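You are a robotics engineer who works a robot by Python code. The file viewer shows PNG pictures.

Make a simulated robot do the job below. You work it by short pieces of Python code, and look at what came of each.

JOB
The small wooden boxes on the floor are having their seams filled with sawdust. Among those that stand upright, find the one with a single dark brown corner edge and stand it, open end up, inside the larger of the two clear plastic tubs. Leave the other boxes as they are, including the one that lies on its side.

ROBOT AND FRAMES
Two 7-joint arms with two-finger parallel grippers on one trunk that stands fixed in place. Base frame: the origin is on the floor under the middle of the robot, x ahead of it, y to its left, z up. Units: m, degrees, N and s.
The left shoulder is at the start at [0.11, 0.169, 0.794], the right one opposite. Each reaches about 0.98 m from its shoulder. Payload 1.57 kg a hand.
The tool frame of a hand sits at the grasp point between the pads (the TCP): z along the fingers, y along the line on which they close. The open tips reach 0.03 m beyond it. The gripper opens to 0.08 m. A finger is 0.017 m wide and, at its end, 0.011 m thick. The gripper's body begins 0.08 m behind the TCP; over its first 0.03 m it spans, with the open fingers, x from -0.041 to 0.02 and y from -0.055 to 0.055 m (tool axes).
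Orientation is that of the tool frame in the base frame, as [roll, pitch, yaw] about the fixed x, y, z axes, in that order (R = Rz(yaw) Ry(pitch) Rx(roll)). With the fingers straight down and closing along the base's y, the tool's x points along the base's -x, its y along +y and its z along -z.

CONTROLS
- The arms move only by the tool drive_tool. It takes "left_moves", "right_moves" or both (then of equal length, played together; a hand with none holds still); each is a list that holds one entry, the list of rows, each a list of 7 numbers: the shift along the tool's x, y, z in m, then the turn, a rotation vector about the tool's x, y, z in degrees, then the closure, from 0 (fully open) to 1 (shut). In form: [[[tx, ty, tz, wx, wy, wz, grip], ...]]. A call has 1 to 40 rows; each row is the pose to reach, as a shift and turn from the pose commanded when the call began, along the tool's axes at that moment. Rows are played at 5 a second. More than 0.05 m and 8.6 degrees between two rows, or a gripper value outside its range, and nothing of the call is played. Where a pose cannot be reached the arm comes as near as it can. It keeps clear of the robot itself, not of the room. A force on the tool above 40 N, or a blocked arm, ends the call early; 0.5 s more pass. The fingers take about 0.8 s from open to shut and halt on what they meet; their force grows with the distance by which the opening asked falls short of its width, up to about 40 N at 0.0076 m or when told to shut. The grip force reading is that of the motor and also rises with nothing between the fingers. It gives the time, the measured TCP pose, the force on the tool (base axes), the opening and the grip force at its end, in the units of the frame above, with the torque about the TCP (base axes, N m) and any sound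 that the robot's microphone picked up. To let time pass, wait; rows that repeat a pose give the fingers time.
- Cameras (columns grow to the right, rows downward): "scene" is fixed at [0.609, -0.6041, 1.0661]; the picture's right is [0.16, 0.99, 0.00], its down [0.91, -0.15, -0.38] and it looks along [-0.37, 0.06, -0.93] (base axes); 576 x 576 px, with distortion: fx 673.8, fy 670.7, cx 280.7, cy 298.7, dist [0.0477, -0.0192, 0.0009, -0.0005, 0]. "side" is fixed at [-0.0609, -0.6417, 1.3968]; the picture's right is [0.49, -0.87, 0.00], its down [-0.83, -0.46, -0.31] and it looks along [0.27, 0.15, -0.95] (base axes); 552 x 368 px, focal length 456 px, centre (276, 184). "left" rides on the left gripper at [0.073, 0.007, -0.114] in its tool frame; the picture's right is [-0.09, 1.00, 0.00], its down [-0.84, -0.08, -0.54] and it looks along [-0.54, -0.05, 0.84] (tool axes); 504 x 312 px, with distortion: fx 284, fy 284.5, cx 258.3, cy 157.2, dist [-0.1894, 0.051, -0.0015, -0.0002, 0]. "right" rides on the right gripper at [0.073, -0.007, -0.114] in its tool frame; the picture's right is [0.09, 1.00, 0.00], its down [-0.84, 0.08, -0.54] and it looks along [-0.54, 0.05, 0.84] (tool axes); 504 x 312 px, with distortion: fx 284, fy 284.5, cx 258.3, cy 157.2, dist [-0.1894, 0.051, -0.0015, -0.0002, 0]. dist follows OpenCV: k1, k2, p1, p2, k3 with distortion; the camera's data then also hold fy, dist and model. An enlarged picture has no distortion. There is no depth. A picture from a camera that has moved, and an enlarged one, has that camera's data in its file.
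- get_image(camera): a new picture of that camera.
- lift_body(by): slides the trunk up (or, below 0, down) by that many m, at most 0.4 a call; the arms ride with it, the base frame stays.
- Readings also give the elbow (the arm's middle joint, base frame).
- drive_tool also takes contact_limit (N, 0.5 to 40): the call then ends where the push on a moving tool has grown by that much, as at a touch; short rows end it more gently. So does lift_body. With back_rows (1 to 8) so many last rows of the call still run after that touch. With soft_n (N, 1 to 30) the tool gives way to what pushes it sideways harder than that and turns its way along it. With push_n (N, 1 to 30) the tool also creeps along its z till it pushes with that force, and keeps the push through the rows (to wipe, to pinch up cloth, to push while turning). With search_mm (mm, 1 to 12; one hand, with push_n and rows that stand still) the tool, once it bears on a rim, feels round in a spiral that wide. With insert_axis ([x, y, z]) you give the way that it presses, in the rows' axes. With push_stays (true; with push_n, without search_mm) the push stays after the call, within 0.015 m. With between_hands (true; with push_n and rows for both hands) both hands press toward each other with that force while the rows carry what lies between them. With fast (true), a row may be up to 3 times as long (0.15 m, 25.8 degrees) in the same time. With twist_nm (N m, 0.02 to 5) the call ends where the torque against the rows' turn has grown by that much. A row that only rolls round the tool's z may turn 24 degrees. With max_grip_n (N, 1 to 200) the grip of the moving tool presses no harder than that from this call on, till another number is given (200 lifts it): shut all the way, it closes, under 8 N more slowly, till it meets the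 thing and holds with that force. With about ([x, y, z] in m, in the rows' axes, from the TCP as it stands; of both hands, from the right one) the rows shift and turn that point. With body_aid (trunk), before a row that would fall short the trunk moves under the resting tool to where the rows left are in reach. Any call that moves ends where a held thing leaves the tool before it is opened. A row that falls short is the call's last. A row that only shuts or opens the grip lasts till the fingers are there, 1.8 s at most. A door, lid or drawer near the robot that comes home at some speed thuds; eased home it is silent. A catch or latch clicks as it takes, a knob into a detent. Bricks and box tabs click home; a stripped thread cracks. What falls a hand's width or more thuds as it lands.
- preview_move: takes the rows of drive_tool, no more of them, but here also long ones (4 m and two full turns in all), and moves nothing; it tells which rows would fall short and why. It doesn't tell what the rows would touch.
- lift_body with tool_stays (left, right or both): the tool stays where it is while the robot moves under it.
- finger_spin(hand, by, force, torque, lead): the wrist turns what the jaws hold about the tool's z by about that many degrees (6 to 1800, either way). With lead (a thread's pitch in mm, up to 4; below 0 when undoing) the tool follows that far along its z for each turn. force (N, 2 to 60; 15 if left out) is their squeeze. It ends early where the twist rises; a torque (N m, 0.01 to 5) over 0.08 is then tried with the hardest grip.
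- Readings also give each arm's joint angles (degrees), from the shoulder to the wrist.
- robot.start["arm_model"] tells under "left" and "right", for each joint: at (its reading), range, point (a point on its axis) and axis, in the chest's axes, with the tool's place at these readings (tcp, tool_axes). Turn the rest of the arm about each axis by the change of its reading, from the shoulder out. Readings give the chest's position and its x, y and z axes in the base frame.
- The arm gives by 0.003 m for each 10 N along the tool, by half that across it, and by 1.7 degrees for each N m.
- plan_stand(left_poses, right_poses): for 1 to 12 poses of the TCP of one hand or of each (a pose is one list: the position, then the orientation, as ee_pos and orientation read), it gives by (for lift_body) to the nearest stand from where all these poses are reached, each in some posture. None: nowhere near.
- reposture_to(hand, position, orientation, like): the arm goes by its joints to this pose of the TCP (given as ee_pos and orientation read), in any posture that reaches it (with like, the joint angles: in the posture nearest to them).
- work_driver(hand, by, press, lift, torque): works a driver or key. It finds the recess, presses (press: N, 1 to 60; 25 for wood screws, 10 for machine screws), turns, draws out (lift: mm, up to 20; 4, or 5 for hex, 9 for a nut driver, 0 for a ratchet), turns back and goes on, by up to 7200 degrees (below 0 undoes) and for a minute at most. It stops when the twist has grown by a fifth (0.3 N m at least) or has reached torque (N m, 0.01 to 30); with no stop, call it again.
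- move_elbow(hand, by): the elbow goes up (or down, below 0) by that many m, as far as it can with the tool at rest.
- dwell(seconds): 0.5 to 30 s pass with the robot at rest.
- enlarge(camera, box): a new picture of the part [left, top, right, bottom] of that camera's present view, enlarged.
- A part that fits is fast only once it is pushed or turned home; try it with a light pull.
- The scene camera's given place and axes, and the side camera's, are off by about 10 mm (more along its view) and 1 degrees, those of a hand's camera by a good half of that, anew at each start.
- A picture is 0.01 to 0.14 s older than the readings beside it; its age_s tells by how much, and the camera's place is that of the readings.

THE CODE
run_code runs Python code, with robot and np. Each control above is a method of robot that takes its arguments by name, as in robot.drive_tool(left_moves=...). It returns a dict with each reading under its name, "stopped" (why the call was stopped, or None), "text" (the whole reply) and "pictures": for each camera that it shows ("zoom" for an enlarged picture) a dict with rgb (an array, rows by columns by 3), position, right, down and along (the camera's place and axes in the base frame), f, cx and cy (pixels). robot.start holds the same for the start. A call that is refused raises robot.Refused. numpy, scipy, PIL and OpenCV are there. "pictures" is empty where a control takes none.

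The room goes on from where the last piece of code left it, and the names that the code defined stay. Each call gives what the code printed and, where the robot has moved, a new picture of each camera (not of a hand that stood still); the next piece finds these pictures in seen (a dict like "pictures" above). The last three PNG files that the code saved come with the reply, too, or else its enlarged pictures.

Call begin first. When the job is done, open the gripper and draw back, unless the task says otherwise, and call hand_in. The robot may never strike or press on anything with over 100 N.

Request:
begin()

```text
The code runs in /workdir/runs/start0.
clock: 0.0
left_ee_pos: [0.513, -0.0258, 0.2892]
left_orientation: [179.9, 0.0, -180.0]
left_wrist_force: [0.1, 0.1, 0.1]
left_ft_torque: [0.01, 0.03, 0.0]
left_finger_gap: 0.08
left_grip_force: 0.0
left_joint angles: [1.0, 9.5, -35.1, 22.2, -69.6, -39.3, 0.3]
left_elbow: [0.3241, -0.024, 0.5057]
right_ee_pos: [0.386, -0.5067, 0.2741]
right_orientation: [179.8, -0.2, -180.0]
right_wrist_force: [0.1, -0.2, -0.2]
right_ft_torque: [0.01, 0.0, -0.02]
right_finger_gap: 0.08
right_grip_force: 0.0
right_joint angles: [28.2, 8.7, 33.2, 23.8, 68.9, -39.4, -22.7]
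right_elbow: [0.2096, -0.4307, 0.4963]
trunk travel left (down, up): [-0.108, 0.782]
chest position: [0.0009, -0.0013, 0.709]
chest axes: [[1.0, 0.0002, -0.0021], [-0.0002, 1.0, 0.0014], [0.0021, -0.0014, 1.0]]
at 0 s; pictures: scene, right, left, side
```

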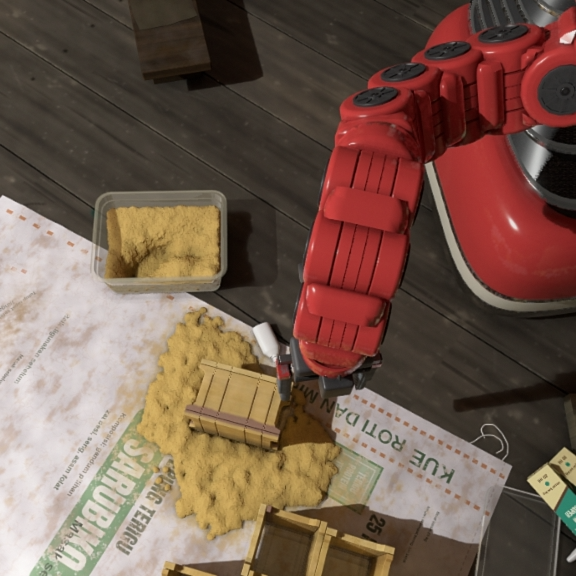

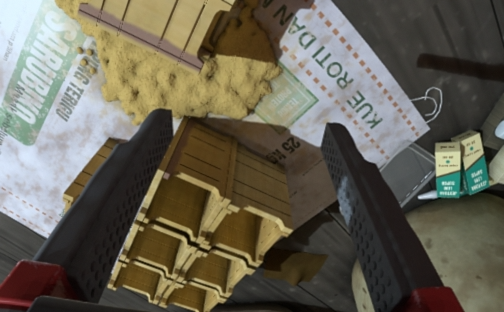

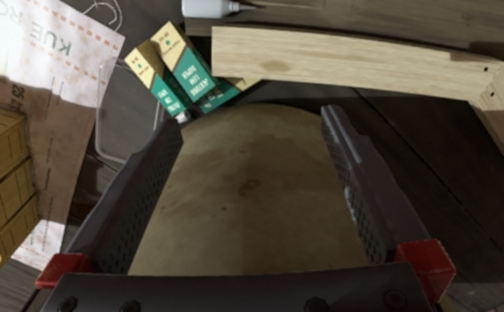

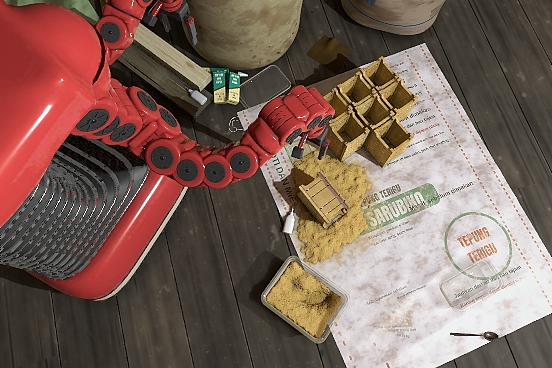

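```python
print(robot.start.keys())
for k,v in robot.start['pictures'].items():
    print(k,{a:b for a,b in v.items() if a!='rgb'})
from PIL import Image
import cv2
def save(rgb,name):
    Image.fromarray(np.asarray(rgb).astype(np.uint8)).save(name)
r=robot.enlarge(camera='side',box=[310,45,430,175]); print(r['text']); save(r['pictures']['zoom']['rgb'],'a.png')
r=robot.enlarge(camera='side',box=[420,240,530,350]); save(r['pictures']['zoom']['rgb'],'b.png')
r=robot.enlarge(camera='side',box=[200,40,320,160]); save(r['pictures']['zoom']['rgb'],'c.png')
print(robot.start['arm_model'])
```

```text
dict_keys(['stopped', 'text', 'clock', 'left_ee_pos', 'left_orientation', 'left_wrist_force', 'left_ft_torque', 'left_finger_gap', 'left_grip_force', 'left_joint angles', 'left_elbow', 'right_ee_pos', 'right_orientation', 'right_wrist_force', 'right_ft_torque', 'right_finger_gap', 'right_grip_force', 'right_joint angles', 'right_elbow', 'trunk travel left (down, up)', 'chest position', 'chest axes', 'pictures', 'arm_model'])
scene {'position': array([ 0.609 , -0.6041,  1.0661]), 'right': array([0.1615, 0.9869, 0.    ]), 'down': array([ 0.9144, -0.1496, -0.3763]), 'along': array([-0.3713,  0.0608, -0.9265]), 'f': 673.8, 'cx': 280.7, 'cy': 298.7, 'fy': 670.7, 'dist': array([ 0.0477, -0.0192,  0.0009, -0.0005,  0.    ]), 'model': 'radial', 'age_s': 0.027}
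right {'position': array([ 0.3136, -0.5141,  0.3908]), 'right': array([-9.320e-02,  9.956e-01, -1.000e-04]), 'down': array([0.8374, 0.0786, 0.5409]), 'along': array([ 0.5385,  0.0504, -0.8411]), 'f': 284.0, 'cx': 258.3, 'cy': 157.2, 'fy': 284.5, 'dist': array([-0.1894,  0.051 , -0.0015, -0.0002,  0.    ]), 'model': 'radial', 'age_s': 0.029}
left {'position': array([ 0.4406, -0.0186,  0.4043]), 'right': array([0.0913, 0.9958, 0.0018]), 'down': array([ 0.837 , -0.0777,  0.5415]), 'along': array([ 0.5394, -0.048 , -0.8406]), 'f': 284.0, 'cx': 258.3, 'cy': 157.2, 'fy': 284.5, 'dist': array([-0.1894,  0.051 , -0.0015, -0.0002,  0.    ]), 'model': 'radial', 'age_s': 0.043}
side {'position': array([-0.0609, -0.6417,  1.3968]), 'right': array([ 0.4865, -0.8737,  0.    ]), 'down': array([-0.8315, -0.463 , -0.3069]), 'along': array([ 0.2681,  0.1493, -0.9517]), 'f': 456.4, 'cx': 276.0, 'cy': 184.0, 'age_s': 0.044}
2.83 times; it has an f, cx and cy of its own
{'left': {'at': [0.96, 9.5, -35.11, 22.22, -69.62, -39.35, 0.25], 'range': [[-141.0, 141.0], [-24.0, 37.0], [-36.0, 36.0], [-17.0, 37.0], [-164.0, 164.0], [-39.0, 39.0], [-172.0, 172.0]], 'point': [[0.1084, 0.1705, 0.0856], [0.137, 0.1707, -0.1106], [0.1877, 0.1383, -0.2025], [0.3197, -0.024, -0.1991], [0.3704, -0.0242, -0.1719], [0.5116, -0.0248, -0.2016], [0.5118, -0.025, -0.2616]], 'axis': [[-0.0021, 0.0014, 1.0], [0.0502, -2.9996, 0.0042], [1.7554, 0.0308, 0.9579], [-1.7798, -1.3792, 3.3061], [-0.881, 0.0028, -0.4731], [-0.0127, -3.0, 0.0057], [-0.0034, 0.0019, 1.0]], 'slides': [False, False, False, False, False, False, False], 'tcp': [0.5124, -0.0253, -0.4166], 'tool_axes': [[-1.0, -0.0002, -0.0034], [-0.0002, 1.0, -0.0019], [0.0034, -0.0019, -1.0]]}, 'right': {'at': [28.2, 8.7, 33.21, 23.83, 68.94, -39.35, -22.69], 'range':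 [[-141.0, 141.0], [-24.0, 37.0], [-36.0, 36.0], [-17.0, 37.0], [-164.0, 164.0], [-39.0, 39.0], [-172.0, 172.0]], 'point': [[0.1084, -0.1683, 0.086], [0.1316, -0.1808, -0.1108], [0.1579, -0.2307, -0.2056], [0.2067, -0.4309, -0.2124], [0.2535, -0.4505, -0.1851], [0.3838, -0.5049, -0.2147], [0.384, -0.5051, -0.2747]], 'axis': [[0.0021, -0.0014, -1.0], [-1.4178, -2.6439, 0.0007], [-1.5809, 0.8475, -0.8846], [-2.1847, -0.643, 3.2884], [0.8127, -0.3395, 0.4735], [-1.1572, -2.7678, 0.0012], [0.0031, -0.0018, -1.0]], 'slides': [False, False, False, False, False, False, False], 'tcp': [0.3845, -0.5053, -0.4297], 'tool_axes': [[-1.0, -0.0001, -0.0031], [-0.0001, 1.0, -0.0018], [0.0031, -0.0018, -1.0]]}}
at 0 s; pictures: a.png, b.png, c.png
```

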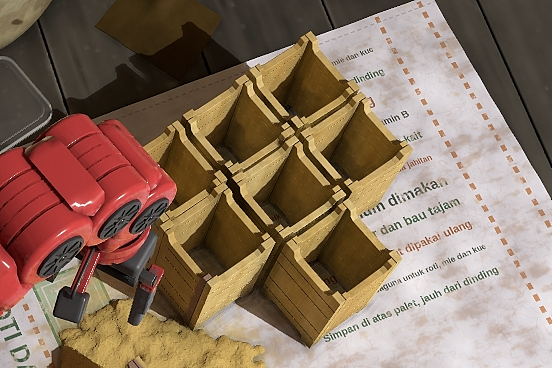

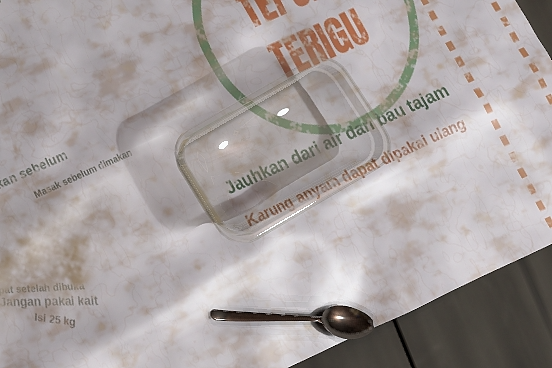

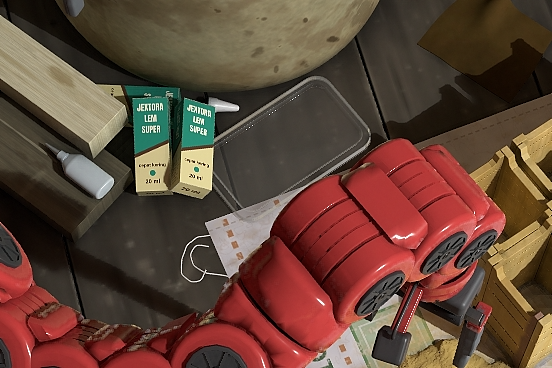

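```python
r=robot.enlarge(camera='scene',box=[80,170,250,310]); save(r['pictures']['zoom']['rgb'],'a.png')
r=robot.enlarge(camera='side',box=[250,245,360,355]); save(r['pictures']['zoom']['rgb'],'b.png')
r=robot.enlarge(camera='right',box=[50,100,310,312]); save(r['pictures']['zoom']['rgb'],'c.png')
```

```text
at 0 s; pictures: a.png, b.png, c.png
```

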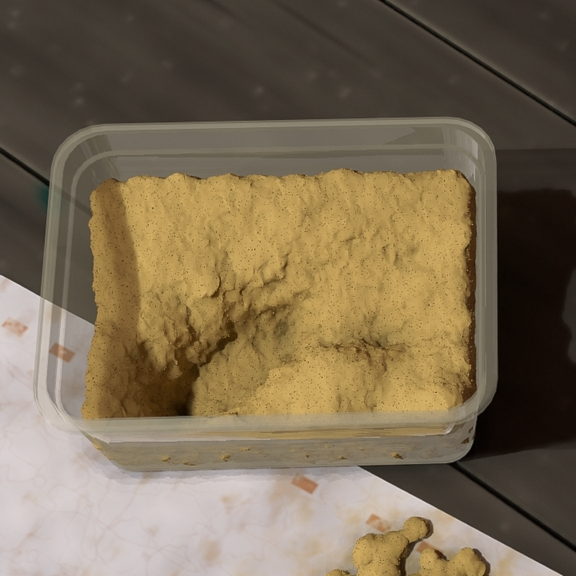

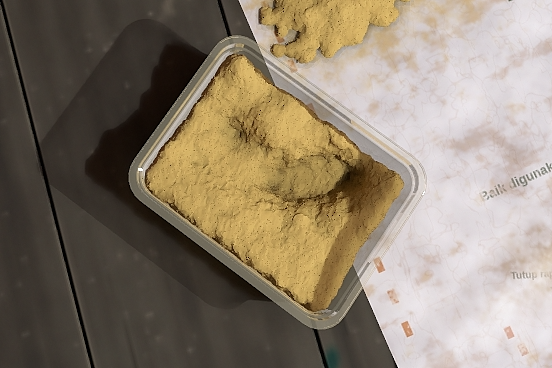

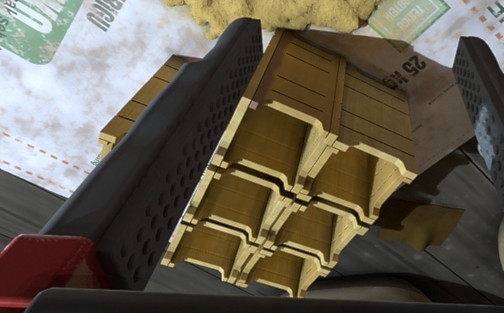

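```python
r=robot.enlarge(camera='scene',box=[450,450,576,576]); save(r['pictures']['zoom']['rgb'],'a.png')
r=robot.enlarge(camera='left',box=[60,30,200,190]); save(r['pictures']['zoom']['rgb'],'b.png')
r=robot.enlarge(camera='side',box=[320,100,400,170]); save(r['pictures']['zoom']['rgb'],'c.png')
```

```text
at 0 s; pictures: a.png, b.png, c.png
```

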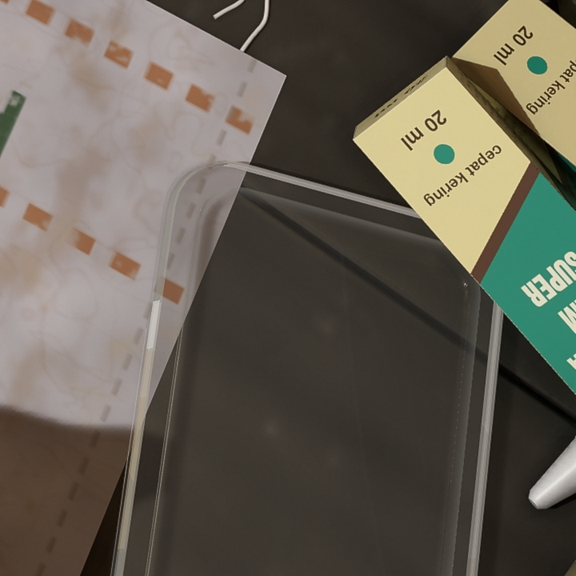

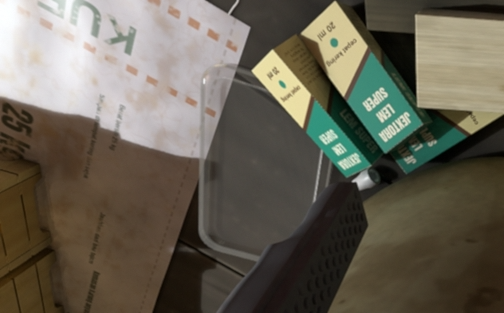

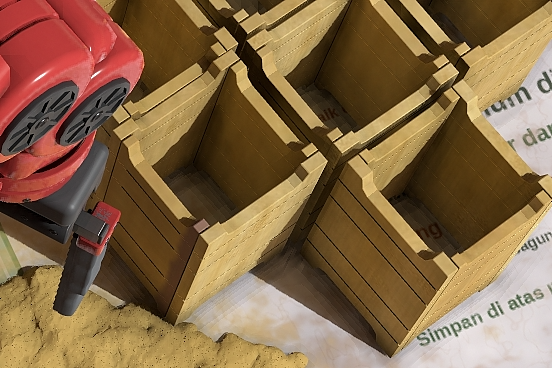

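```python
from scipy.spatial.transform import Rotation as Rot
def ray(c,u,v):
    fx=c['f']; fy=c.get('fy',fx)
    if 'dist' in c and c['dist'] is not None:
        K=np.array([[fx,0,c['cx']],[0,fy,c['cy']],[0,0,1.]])
        p=cv2.undistortPointsIter(np.array([[[u,v]]],float),K,np.array(c['dist'],float),None,None,(cv2.TERM_CRITERIA_COUNT|cv2.TERM_CRITERIA_EPS,100,1e-9))[0,0]
    else:
        p=[(u-c['cx'])/fx,(v-c['cy'])/fy]
    d=np.array(c['along'])+p[0]*np.array(c['right'])+p[1]*np.array(c['down'])
    return np.array(c['position']),d/np.linalg.norm(d)
def onz(c,u,v,z=0):
    o,d=ray(c,u,v); return o+d*(z-o[2])/d[2]
def proj(c,P):
    P=np.array(P,float)-c['position']
    x,y,z=P@c['right'],P@c['down'],P@c['along']
    x/=z;y/=z
    if 'dist' in c and c['dist'] is not None:
        k1,k2,p1,p2,k3=c['dist']; r2=x*x+y*y; s=1+k1*r2+k2*r2*r2+k3*r2**3
        x,y=x*s+2*p1*x*y+p2*(r2+2*x*x), y*s+p1*(r2+2*y*y)+2*p2*x*y
    return np.array([c['cx']+c['f']*x,c['cy']+c.get('fy',c['f'])*y])
def tri(obs):
    A=np.zeros((3,3));b=np.zeros(3);L=[]
    for c,u,v in obs:
        o,d=ray(c,u,v);M=np.eye(3)-np.outer(d,d);A+=M;b+=M@o;L.append((o,M))
    p=np.linalg.solve(A,b)
    return p,[round(float(np.linalg.norm(M@(p-o))),4) for o,M in L]
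np.set_printoptions(precision=4,suppress=True)
S0=robot.start['pictures']
sc,sd,rc=S0['scene'],S0['side'],S0['right']
print('tub corners')
for a,b in [((95,194),(321,343)),((226,192),(262,298)),((227,290),(293,256)),((91,292),(348,297))]:
    print(tri([(sc,*a),(sd,*b)]))
print('small tub',[onz(sd,*p,0.05) for p in [(440,283),(487,260),(502,288),(455,311)]])
print('lid',[onz(sd,*p,0.0) for p in [(237,88),(274,63),(292,86),(255,110)]])
zs=robot.enlarge(camera='side',box=[320,100,400,170])['pictures']['zoom']
zr=robot.enlarge(camera='right',box=[50,100,310,312])['pictures']['zoom']
print('dark top',tri([(zs,201,226),(zr,253,104)]))
print('dark bottom',onz(zs,170,320),onz(zr,279,30))
print('other top',tri([(zs,117,130),(zr,333,137)]))
print('far top',tri([(zs,318,150),(zr,220,163)]))
```

```text
tub corners
(array([-0.0235, -0.7888,  0.0866]), [0.0259, 0.0259])
(array([-0.0009, -0.5813,  0.0715]), [0.0176, 0.0176])
(array([ 0.1553, -0.6018,  0.0157]), [0.0205, 0.0205])
(array([ 0.1302, -0.81  ,  0.0395]), [0.0327, 0.0327])
small tub [array([ 0.2864, -0.9923,  0.05  ]), array([ 0.4153, -1.0872,  0.05  ]), array([ 0.3603, -1.1543,  0.05  ]), array([ 0.2346, -1.0601,  0.05  ])]
lid [array([ 0.5711, -0.1357,  0.    ]), array([ 0.7197, -0.1989,  0.    ]), array([ 0.6703, -0.2978, -0.    ]), array([ 0.5284, -0.232 ,  0.    ])]
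dark top (array([ 0.4689, -0.5736,  0.2031]), [0.0101, 0.0101])
dark bottom [ 0.5035 -0.5662  0.    ] [ 0.5029 -0.6076  0.    ]
other top (array([ 0.5072, -0.5138,  0.1856]), [0.0149, 0.0149])
far top (array([ 0.55  , -0.6109,  0.1818]), [0.0121, 0.0121])
at 0 s; pictures: 011_zoom.png, 012_zoom.png
```

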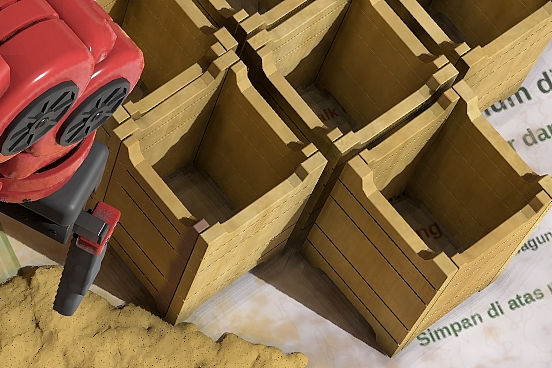

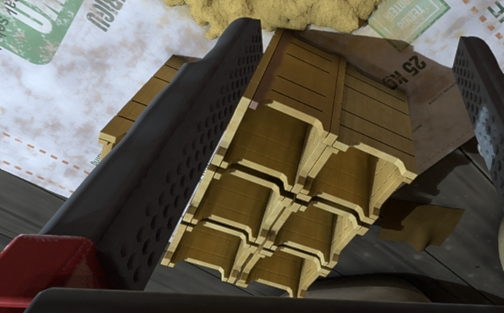

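```python
def Rm(o): return Rot.from_euler('xyz',o,degrees=True).as_matrix()
state=dict(robot.start)
def upd(r):
    global state
    for k,v in r.items():
        if k not in('pictures',): state[k]=v
    return r
def show(r,h='right'):
    print('stopped',r.get('stopped'),'| t',r.get('clock'),'pos',r.get(h+'_ee_pos'),'ori',r.get(h+'_orientation'),'F',r.get(h+'_wrist_force'),'T',r.get(h+'_ft_torque'),'gap',r.get(h+'_finger_gap'),'gf',r.get(h+'_grip_force'),'q',r.get(h+'_joint angles'),'elbow',r.get(h+'_elbow'))
def rows_to(p,R,grip,h='right',step=0.03,astep=6,p0=None,R0=None,hold=0):
    if p0 is None: p0=np.array(state[h+'_ee_pos'],float)
    if R0 is None: R0=Rm(state[h+'_orientation'])
    d=R0.T@(np.array(p,float)-p0); w=np.degrees(Rot.from_matrix(R0.T@R).as_rotvec())
    n=int(max(1,np.ceil(np.linalg.norm(d)/step),np.ceil(np.linalg.norm(w)/astep)))
    rows=[[*map(float,d*(i/n)),*map(float,w*(i/n)),float(grip)] for i in range(1,n+1)]
    return rows+[rows[-1]]*hold
def go(p,R,grip,h='right',step=0.03,astep=6,hold=0,**kw):
    rows=rows_to(p,R,grip,h,step,astep,hold=hold)
    r=upd(robot.drive_tool(**{h+'_moves':[rows]},**kw)); show(r,h); return r
def prev(p,R,grip=0,h='right'):
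    r=robot.preview_move(**{h+'_moves':[rows_to(p,R,grip,h,0.045,8)]}); print(r['text']); return r
def Rd(yaw=0,tilt=0):
    # fingers down, camera looks toward heading yaw; tilt>0 turns the camera's view toward straight down
    return Rot.from_euler('z',yaw,degrees=True).as_matrix()@Rot.from_euler('y',tilt,degrees=True).as_matrix()@np.diag([-1.,1,-1])
r=upd(robot.lift_body(by=0.15)); print(r['text'])
for p,R in [([0.5,-0.55,0.38],Rd(0)),([0.58,-0.55,0.38],Rd(0)),([0.55,-0.55,0.35],Rd(-20,15)),([0.07,-0.6,0.3],Rd(-90))]:
    print(p); prev(p,R)
```

```text
clock: 2.5
left_ee_pos: [0.514, -0.0251, 0.4387]
left_orientation: [179.8, -0.1, -180.0]
left_wrist_force: [-0.5, -0.1, -0.8]
left_ft_torque: [-0.01, 0.01, -0.02]
left_finger_gap: 0.08
left_grip_force: 0.0
left_joint angles: [0.5, 9.5, -34.6, 22.3, -68.9, -39.4, 0.3]
left_elbow: [0.321, -0.0236, 0.6576]
right_ee_pos: [0.385, -0.5043, 0.4238]
right_orientation: [179.8, -0.2, -180.0]
right_wrist_force: [0.3, 0.1, 0.4]
right_ft_torque: [-0.03, -0.02, 0.01]
right_finger_gap: 0.08
right_grip_force: 0.1
right_joint angles: [28.4, 8.7, 32.8, 23.8, 68.3, -39.4, -22.8]
right_elbow: [0.2101, -0.4317, 0.6443]
trunk travel left (down, up): [-0.258, 0.632]
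chest position: [0.0017, -0.0001, 0.8596]
chest axes: [[1.0, 0.0, -0.002], [0.0, 1.0, 0.0014], [0.002, -0.0014, 1.0]]
[0.5, -0.55, 0.38]
every row is in reach
[0.58, -0.55, 0.38]
right hand would fall short: row 5 (row 5: the arm can't take that pose from this posture; short by 0.014 m and 0.0 degrees; the last pose is in reach with the trunk moved by -0.05 m; with body_aid the robot looks for a place from which the rows are in reach)
[0.55, -0.55, 0.35]
right hand would fall short: row 4, 5 (row 4: the arm can't take that pose from this posture; short by 0.011 m and 1.0 degrees; no clear posture reaches the last pose from here; it does with the tool turned by [-5.0, -14.0, 0.0] degrees about the base axes; with body_aid the robot looks for a place from which the rows are in reach)
[0.07, -0.6, 0.3]
every row is in reach
at 3 s; pictures: scene, right, left, side
```

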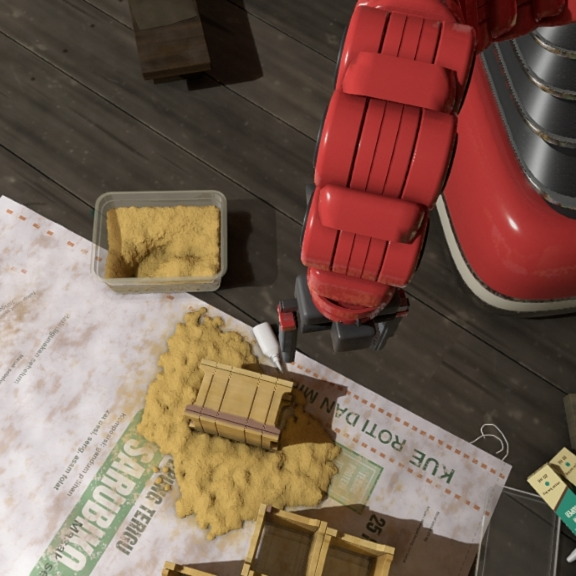

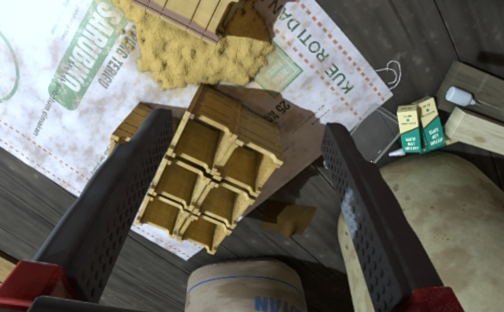

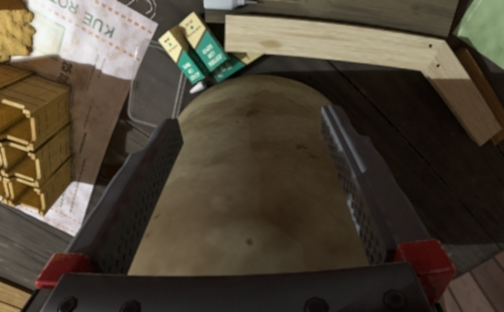

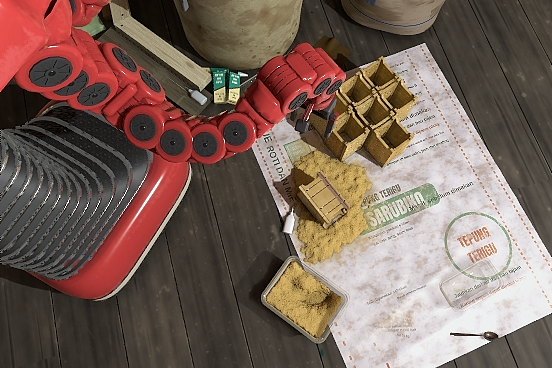

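```python
V={}
def snap(name,cam='right',box=None):
    if box is None:
        p=robot.get_image(camera=cam)['pictures'][cam]
    else:
        p=robot.enlarge(camera=cam,box=box)['pictures']['zoom']
    p=dict(p); p['ee']=(np.array(state['right_ee_pos']),Rm(state['right_orientation']))
    V[name]=p; return p
snap('v1'); snap('v1z',box=[100,60,320,260])
go([0.47,-0.61,0.36],Rd(0),0)
snap('v2'); p=snap('v2z',box=[130,20,390,200]); save(p['rgb'],'a.png')
```

```text
stopped None | t 4.3 pos [0.4704, -0.6125, 0.3612] ori [-179.9, 0.1, 179.8] F [0.4, 0.1, -0.6] T [0.02, -0.03, 0.03] gap 0.08 gf 0.1 q [29.1, 23.5, 14.3, 2.3, 9.5, -27.3, -57.4] elbow [0.3684, -0.456, 0.6802]
at 4 s; pictures: scene, right, side, a.png
```

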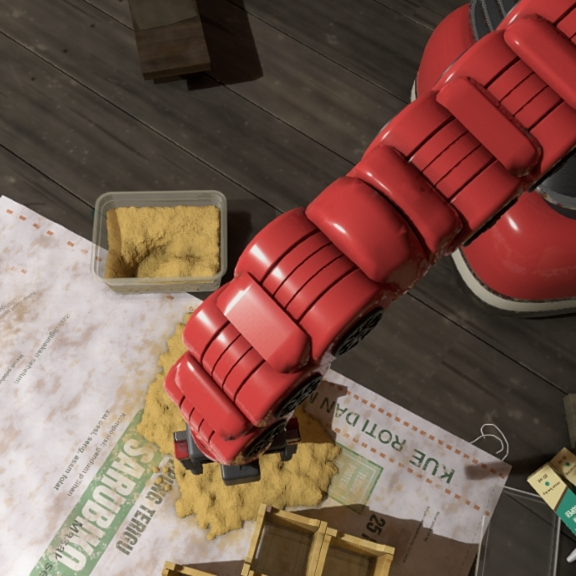

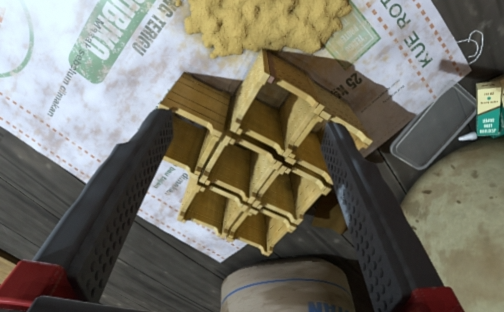

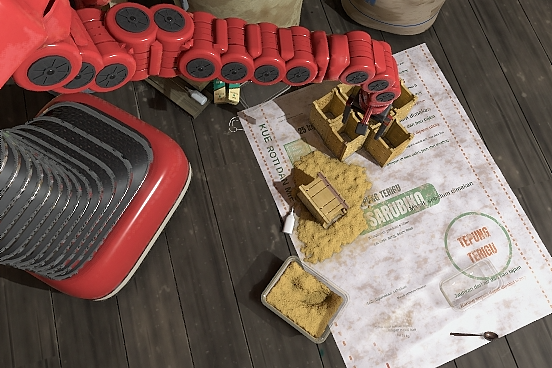

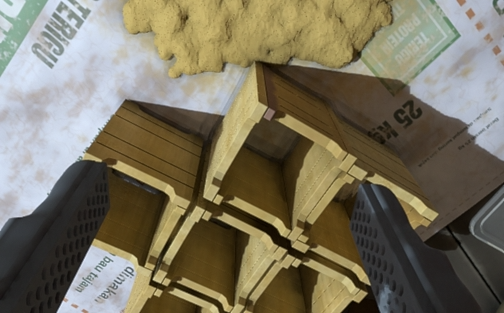

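```python
p=snap('v2a',box=[220,45,340,165]); save(cv2.resize(p['rgb'],None,fx=2,fy=2,interpolation=cv2.INTER_CUBIC),'a.png')
p=snap('v2b',box=[165,140,345,260]); save(cv2.resize(p['rgb'],None,fx=2,fy=2,interpolation=cv2.INTER_CUBIC),'b.png')
p=snap('sc_b','scene',box=[230,490,400,576]); save(cv2.resize(p['rgb'],None,fx=2,fy=2,interpolation=cv2.INTER_CUBIC),'c.png')
print(p['rgb'].shape)
```

```text
(576, 576, 3)
at 4 s; pictures: a.png, b.png, c.png
```

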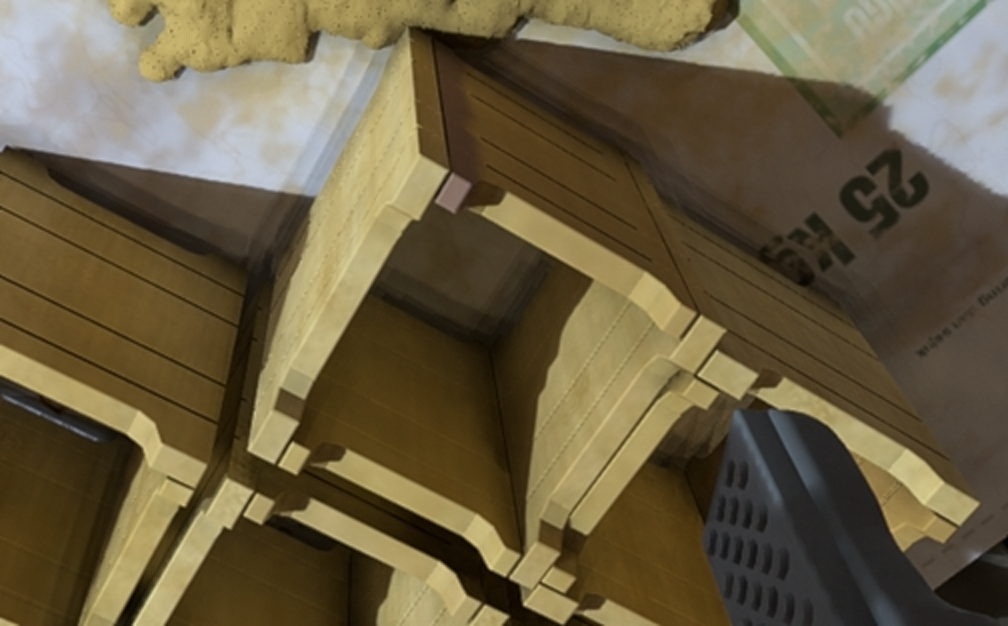

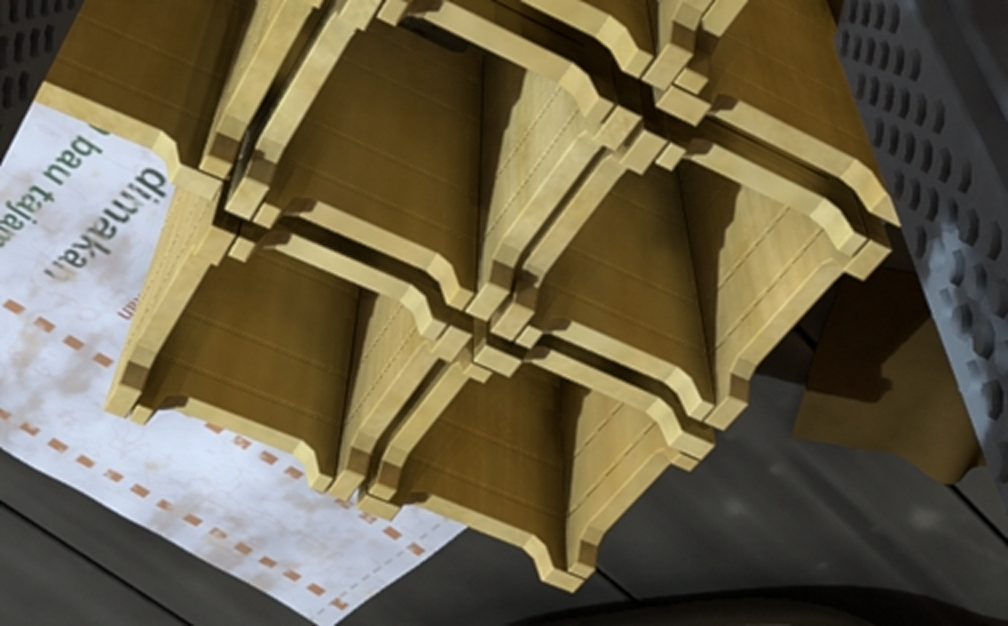

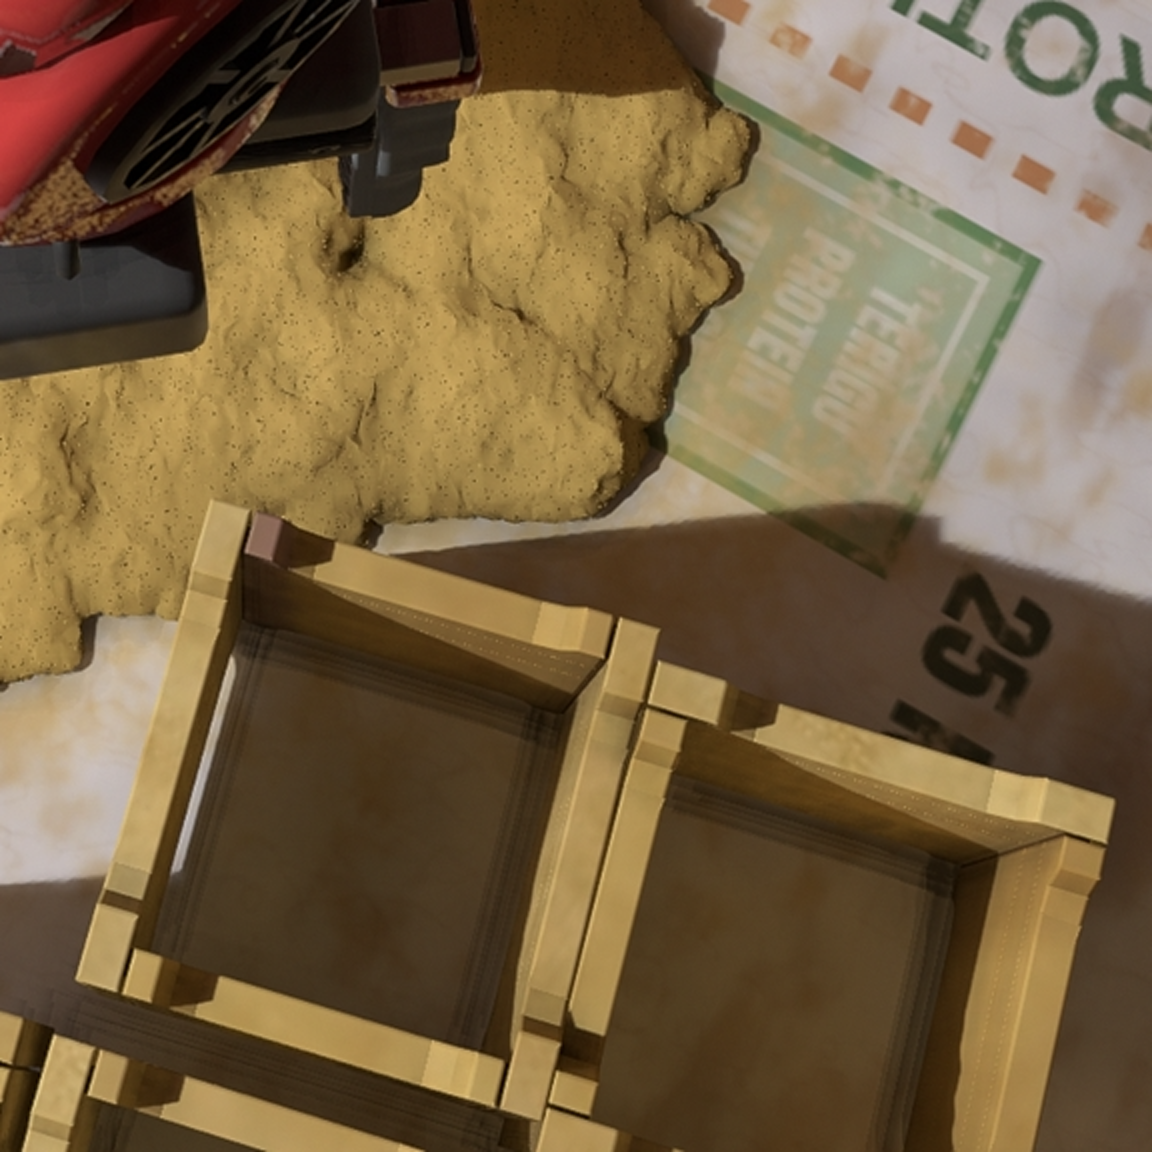

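```python
print(tri([(V['sc_b'],266/2,535/2),(V['v2a'],454/2,192/2)]))
print(tri([(V['sc_b'],212/2,500/2),(V['v2a'],418/2,153/2)]))
print(tri([(V['sc_b'],660/2,628/2),(V['v2a'],726/2,328/2)]))
print(tri([(V['sc_b'],78/2,982/2),(V['v2a'],248/2,448/2)]))
print(tri([(V['sc_b'],540/2,1120/2),(V['v2a'],532/2,589/2)]))
go([0.42,-0.62,0.33],Rd(-30),0)
snap('v3'); 
go([0.30,-0.66,0.33],Rd(-60),0)
snap('v4'); save(V['v3']['rgb'],'a.png')
prev([0.12,-0.66,0.3],Rd(-90))
```

```text
(array([ 0.5233, -0.5985,  0.0855]), [0.008, 0.008])
(array([ 0.5146, -0.6088,  0.0802]), [0.0075, 0.0075])
(array([ 0.552 , -0.5216,  0.104 ]), [0.0109, 0.0109])
(array([ 0.6027, -0.6501,  0.0939]), [0.0056, 0.0056])
(array([ 0.6392, -0.5625,  0.1071]), [0.0089, 0.0089])
stopped None | t 5.9 pos [0.4217, -0.6195, 0.3311] ori [180.0, 0.2, 150.1] F [0.5, 0.1, 0.3] T [0.03, 0.03, -0.01] gap 0.08 gf 0.1 q [25.8, 24.7, 19.0, -2.1, 10.6, -23.0, -36.6] elbow [0.3533, -0.465, 0.6795]
stopped None | t 8.4 pos [0.2997, -0.661, 0.3325] ori [-179.8, 0.0, 119.9] F [0.1, 0.2, -0.4] T [0.03, -0.01, 0.03] gap 0.08 gf 0.1 q [28.8, 25.2, 25.6, -3.9, 12.1, -21.9, -24.2] elbow [0.2828, -0.4968, 0.6899]
every row is in reach
at 8 s; pictures: scene, right, side, a.png
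```

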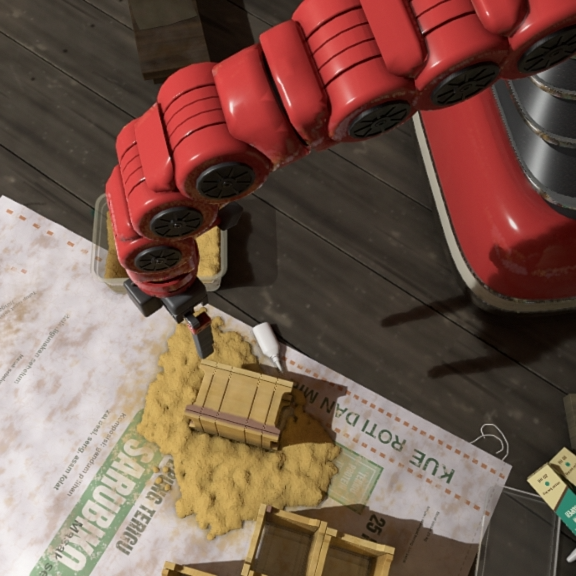

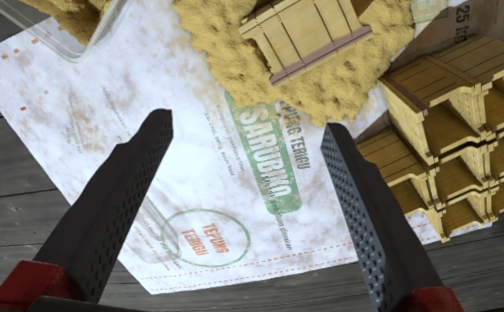

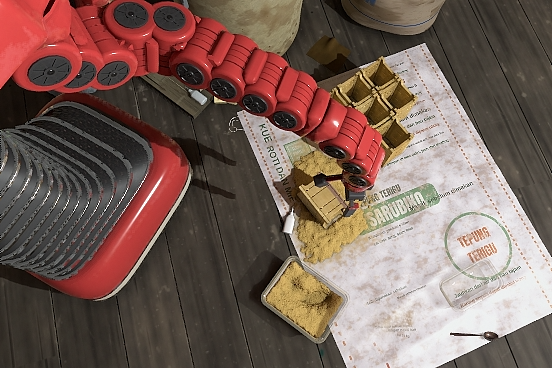

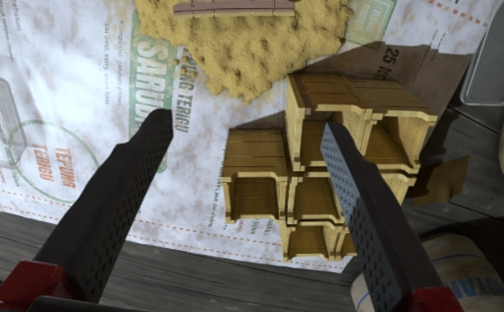

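```python
go([0.13,-0.66,0.28],Rd(-90),0)
snap('v5'); p=snap('v5z',box=[100,0,400,186]); save(cv2.resize(p['rgb'],None,fx=2,fy=2,interpolation=cv2.INTER_CUBIC),'a.png')
go([0.08,-0.58,0.26],Rd(-90),0)
snap('v6'); p=snap('v6z',box=[100,0,400,186]); save(cv2.resize(p['rgb'],None,fx=2,fy=2,interpolation=cv2.INTER_CUBIC),'b.png')
save(V['v5']['rgb'],'c.png')
```

```text
stopped None | t 10.1 pos [0.1297, -0.658, 0.2781] ori [180.0, -0.1, 90.3] F [-0.2, 0.4, 0.1] T [0.01, 0.01, 0.01] gap 0.08 gf 0.1 q [42.7, 22.5, 27.0, -4.8, 21.2, -19.7, -16.2] elbow [0.1711, -0.5093, 0.6516]
stopped None | t 11.6 pos [0.0806, -0.581, 0.2606] ori [180.0, 0.2, 89.9] F [-0.3, 0.3, 0.3] T [-0.01, -0.01, 0.02] gap 0.08 gf 0.1 q [45.6, 27.2, 32.7, -13.8, 14.9, -10.7, -33.4] elbow [0.1281, -0.5033, 0.6852]
at 12 s; pictures: scene, right, side, a.png, b.png, c.png
```

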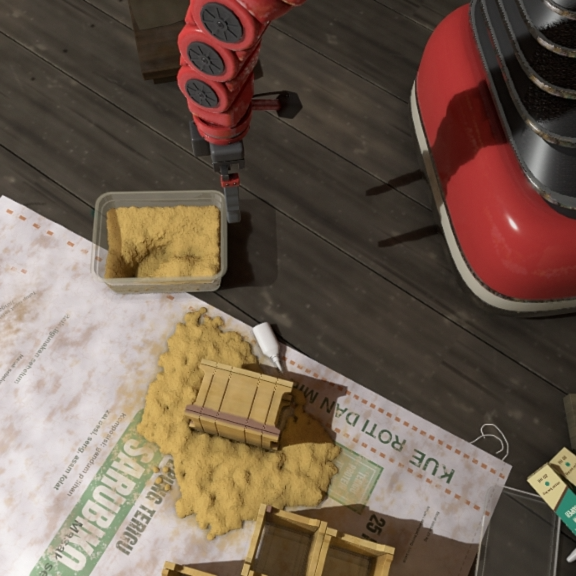

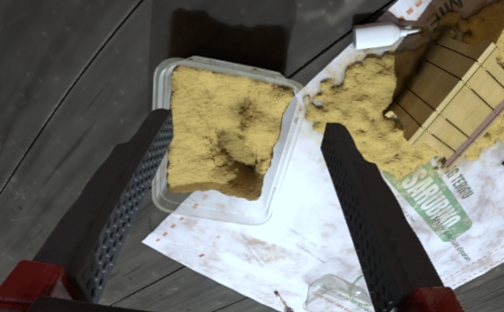

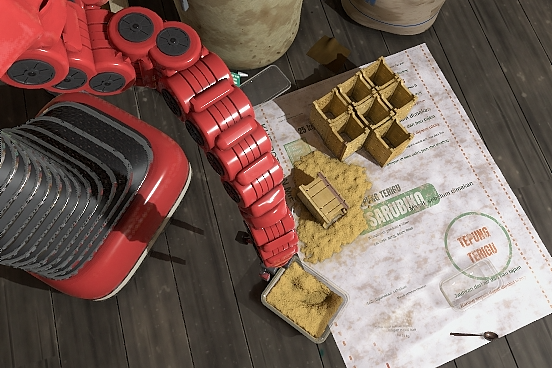

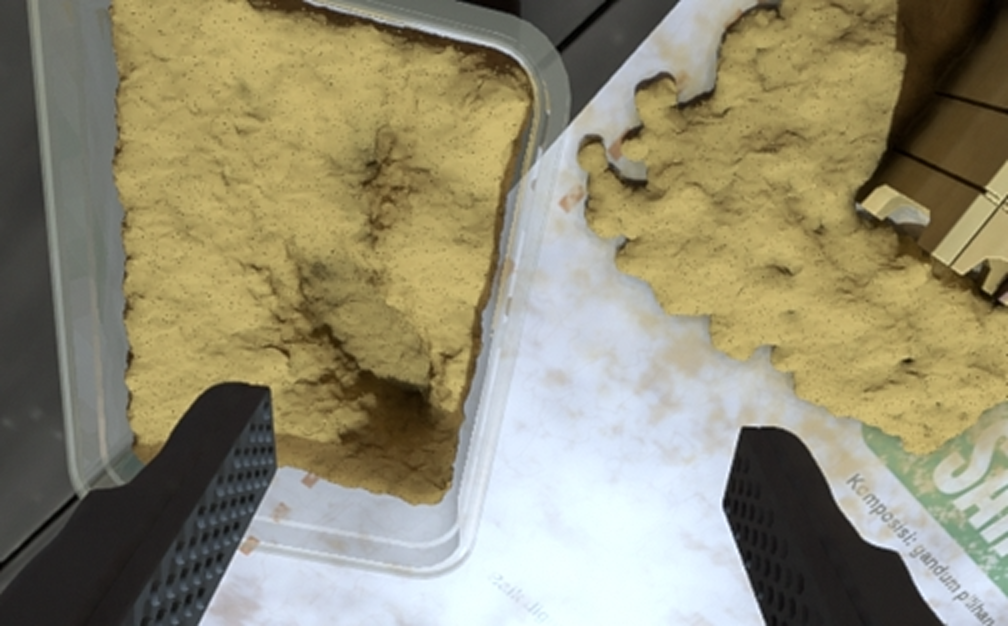

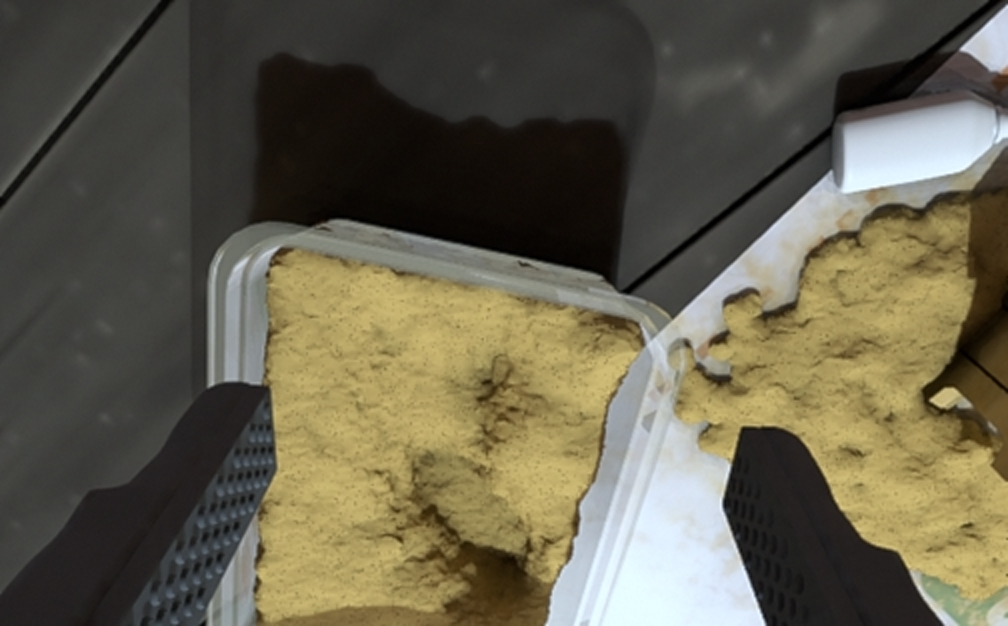

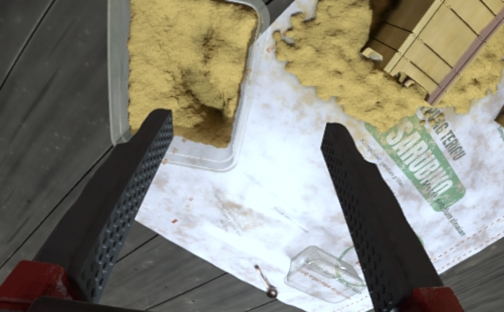

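```python
def tubsnap(name):
    p=snap(name)
    pts=np.array([proj(p,[x,y,0.06]) for x in(0.0,0.17) for y in(-0.81,-0.59)])
    l,t=np.maximum(pts.min(0),0); r_,b=np.minimum(pts.max(0),[504,312])
    z=snap(name+'z',box=[int(l),int(t),int(r_),int(b)])
    return z
go([0.08,-0.64,0.27],Rd(-90),0); z1=tubsnap('v7')
go([0.03,-0.64,0.27],Rd(-90),0); z2=tubsnap('v8')
go([0.04,-0.68,0.27],Rd(-40),0); z3=tubsnap('v9')
go([0.04,-0.70,0.27],Rd(0),0); z4=tubsnap('v10')
save(np.vstack([np.hstack([z1['rgb'],z2['rgb']]),np.hstack([z3['rgb'],z4['rgb']])]),'a.png')
```

```text
stopped None | t 12.6 pos [0.0799, -0.6404, 0.2709] ori [-180.0, -0.2, 89.9] F [-0.4, 1.2, -0.9] T [-0.01, -0.01, -0.01] gap 0.08 gf 0.0 q [50.2, 23.6, 26.3, -7.3, 19.6, -16.9, -23.9] elbow [0.1353, -0.5178, 0.66]
stopped None | t 13.5 pos [0.0304, -0.6397, 0.2704] ori [179.9, -0.1, 90.0] F [-0.3, -0.4, -0.3] T [-0.03, 0.02, -0.02] gap 0.08 gf 0.0 q [55.0, 22.1, 26.4, -5.5, 22.8, -18.5, -28.7] elbow [0.0989, -0.5104, 0.6487]
stopped None | t 16.1 pos [0.0384, -0.6807, 0.2678] ori [-180.0, -0.1, 140.1] F [-0.4, -1.0, -0.7] T [-0.02, 0.02, -0.06] gap 0.08 gf 0.1 q [73.2, 18.2, 14.9, 3.5, 17.4, -24.3, -63.5] elbow [0.0763, -0.512, 0.6114]
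stopped None | t 17.9 pos [0.0399, -0.6995, 0.2698] ori [180.0, 0.1, 179.8] F [-0.1, 0.0, -0.3] T [0.0, 0.0, 0.01] gap 0.08 gf 0.0 q [92.1, 21.3, 3.4, 0.5, 3.5, -21.9, -99.5] elbow [0.0662, -0.5365, 0.6302]
at 18 s; pictures: scene, right, side, a.png
```

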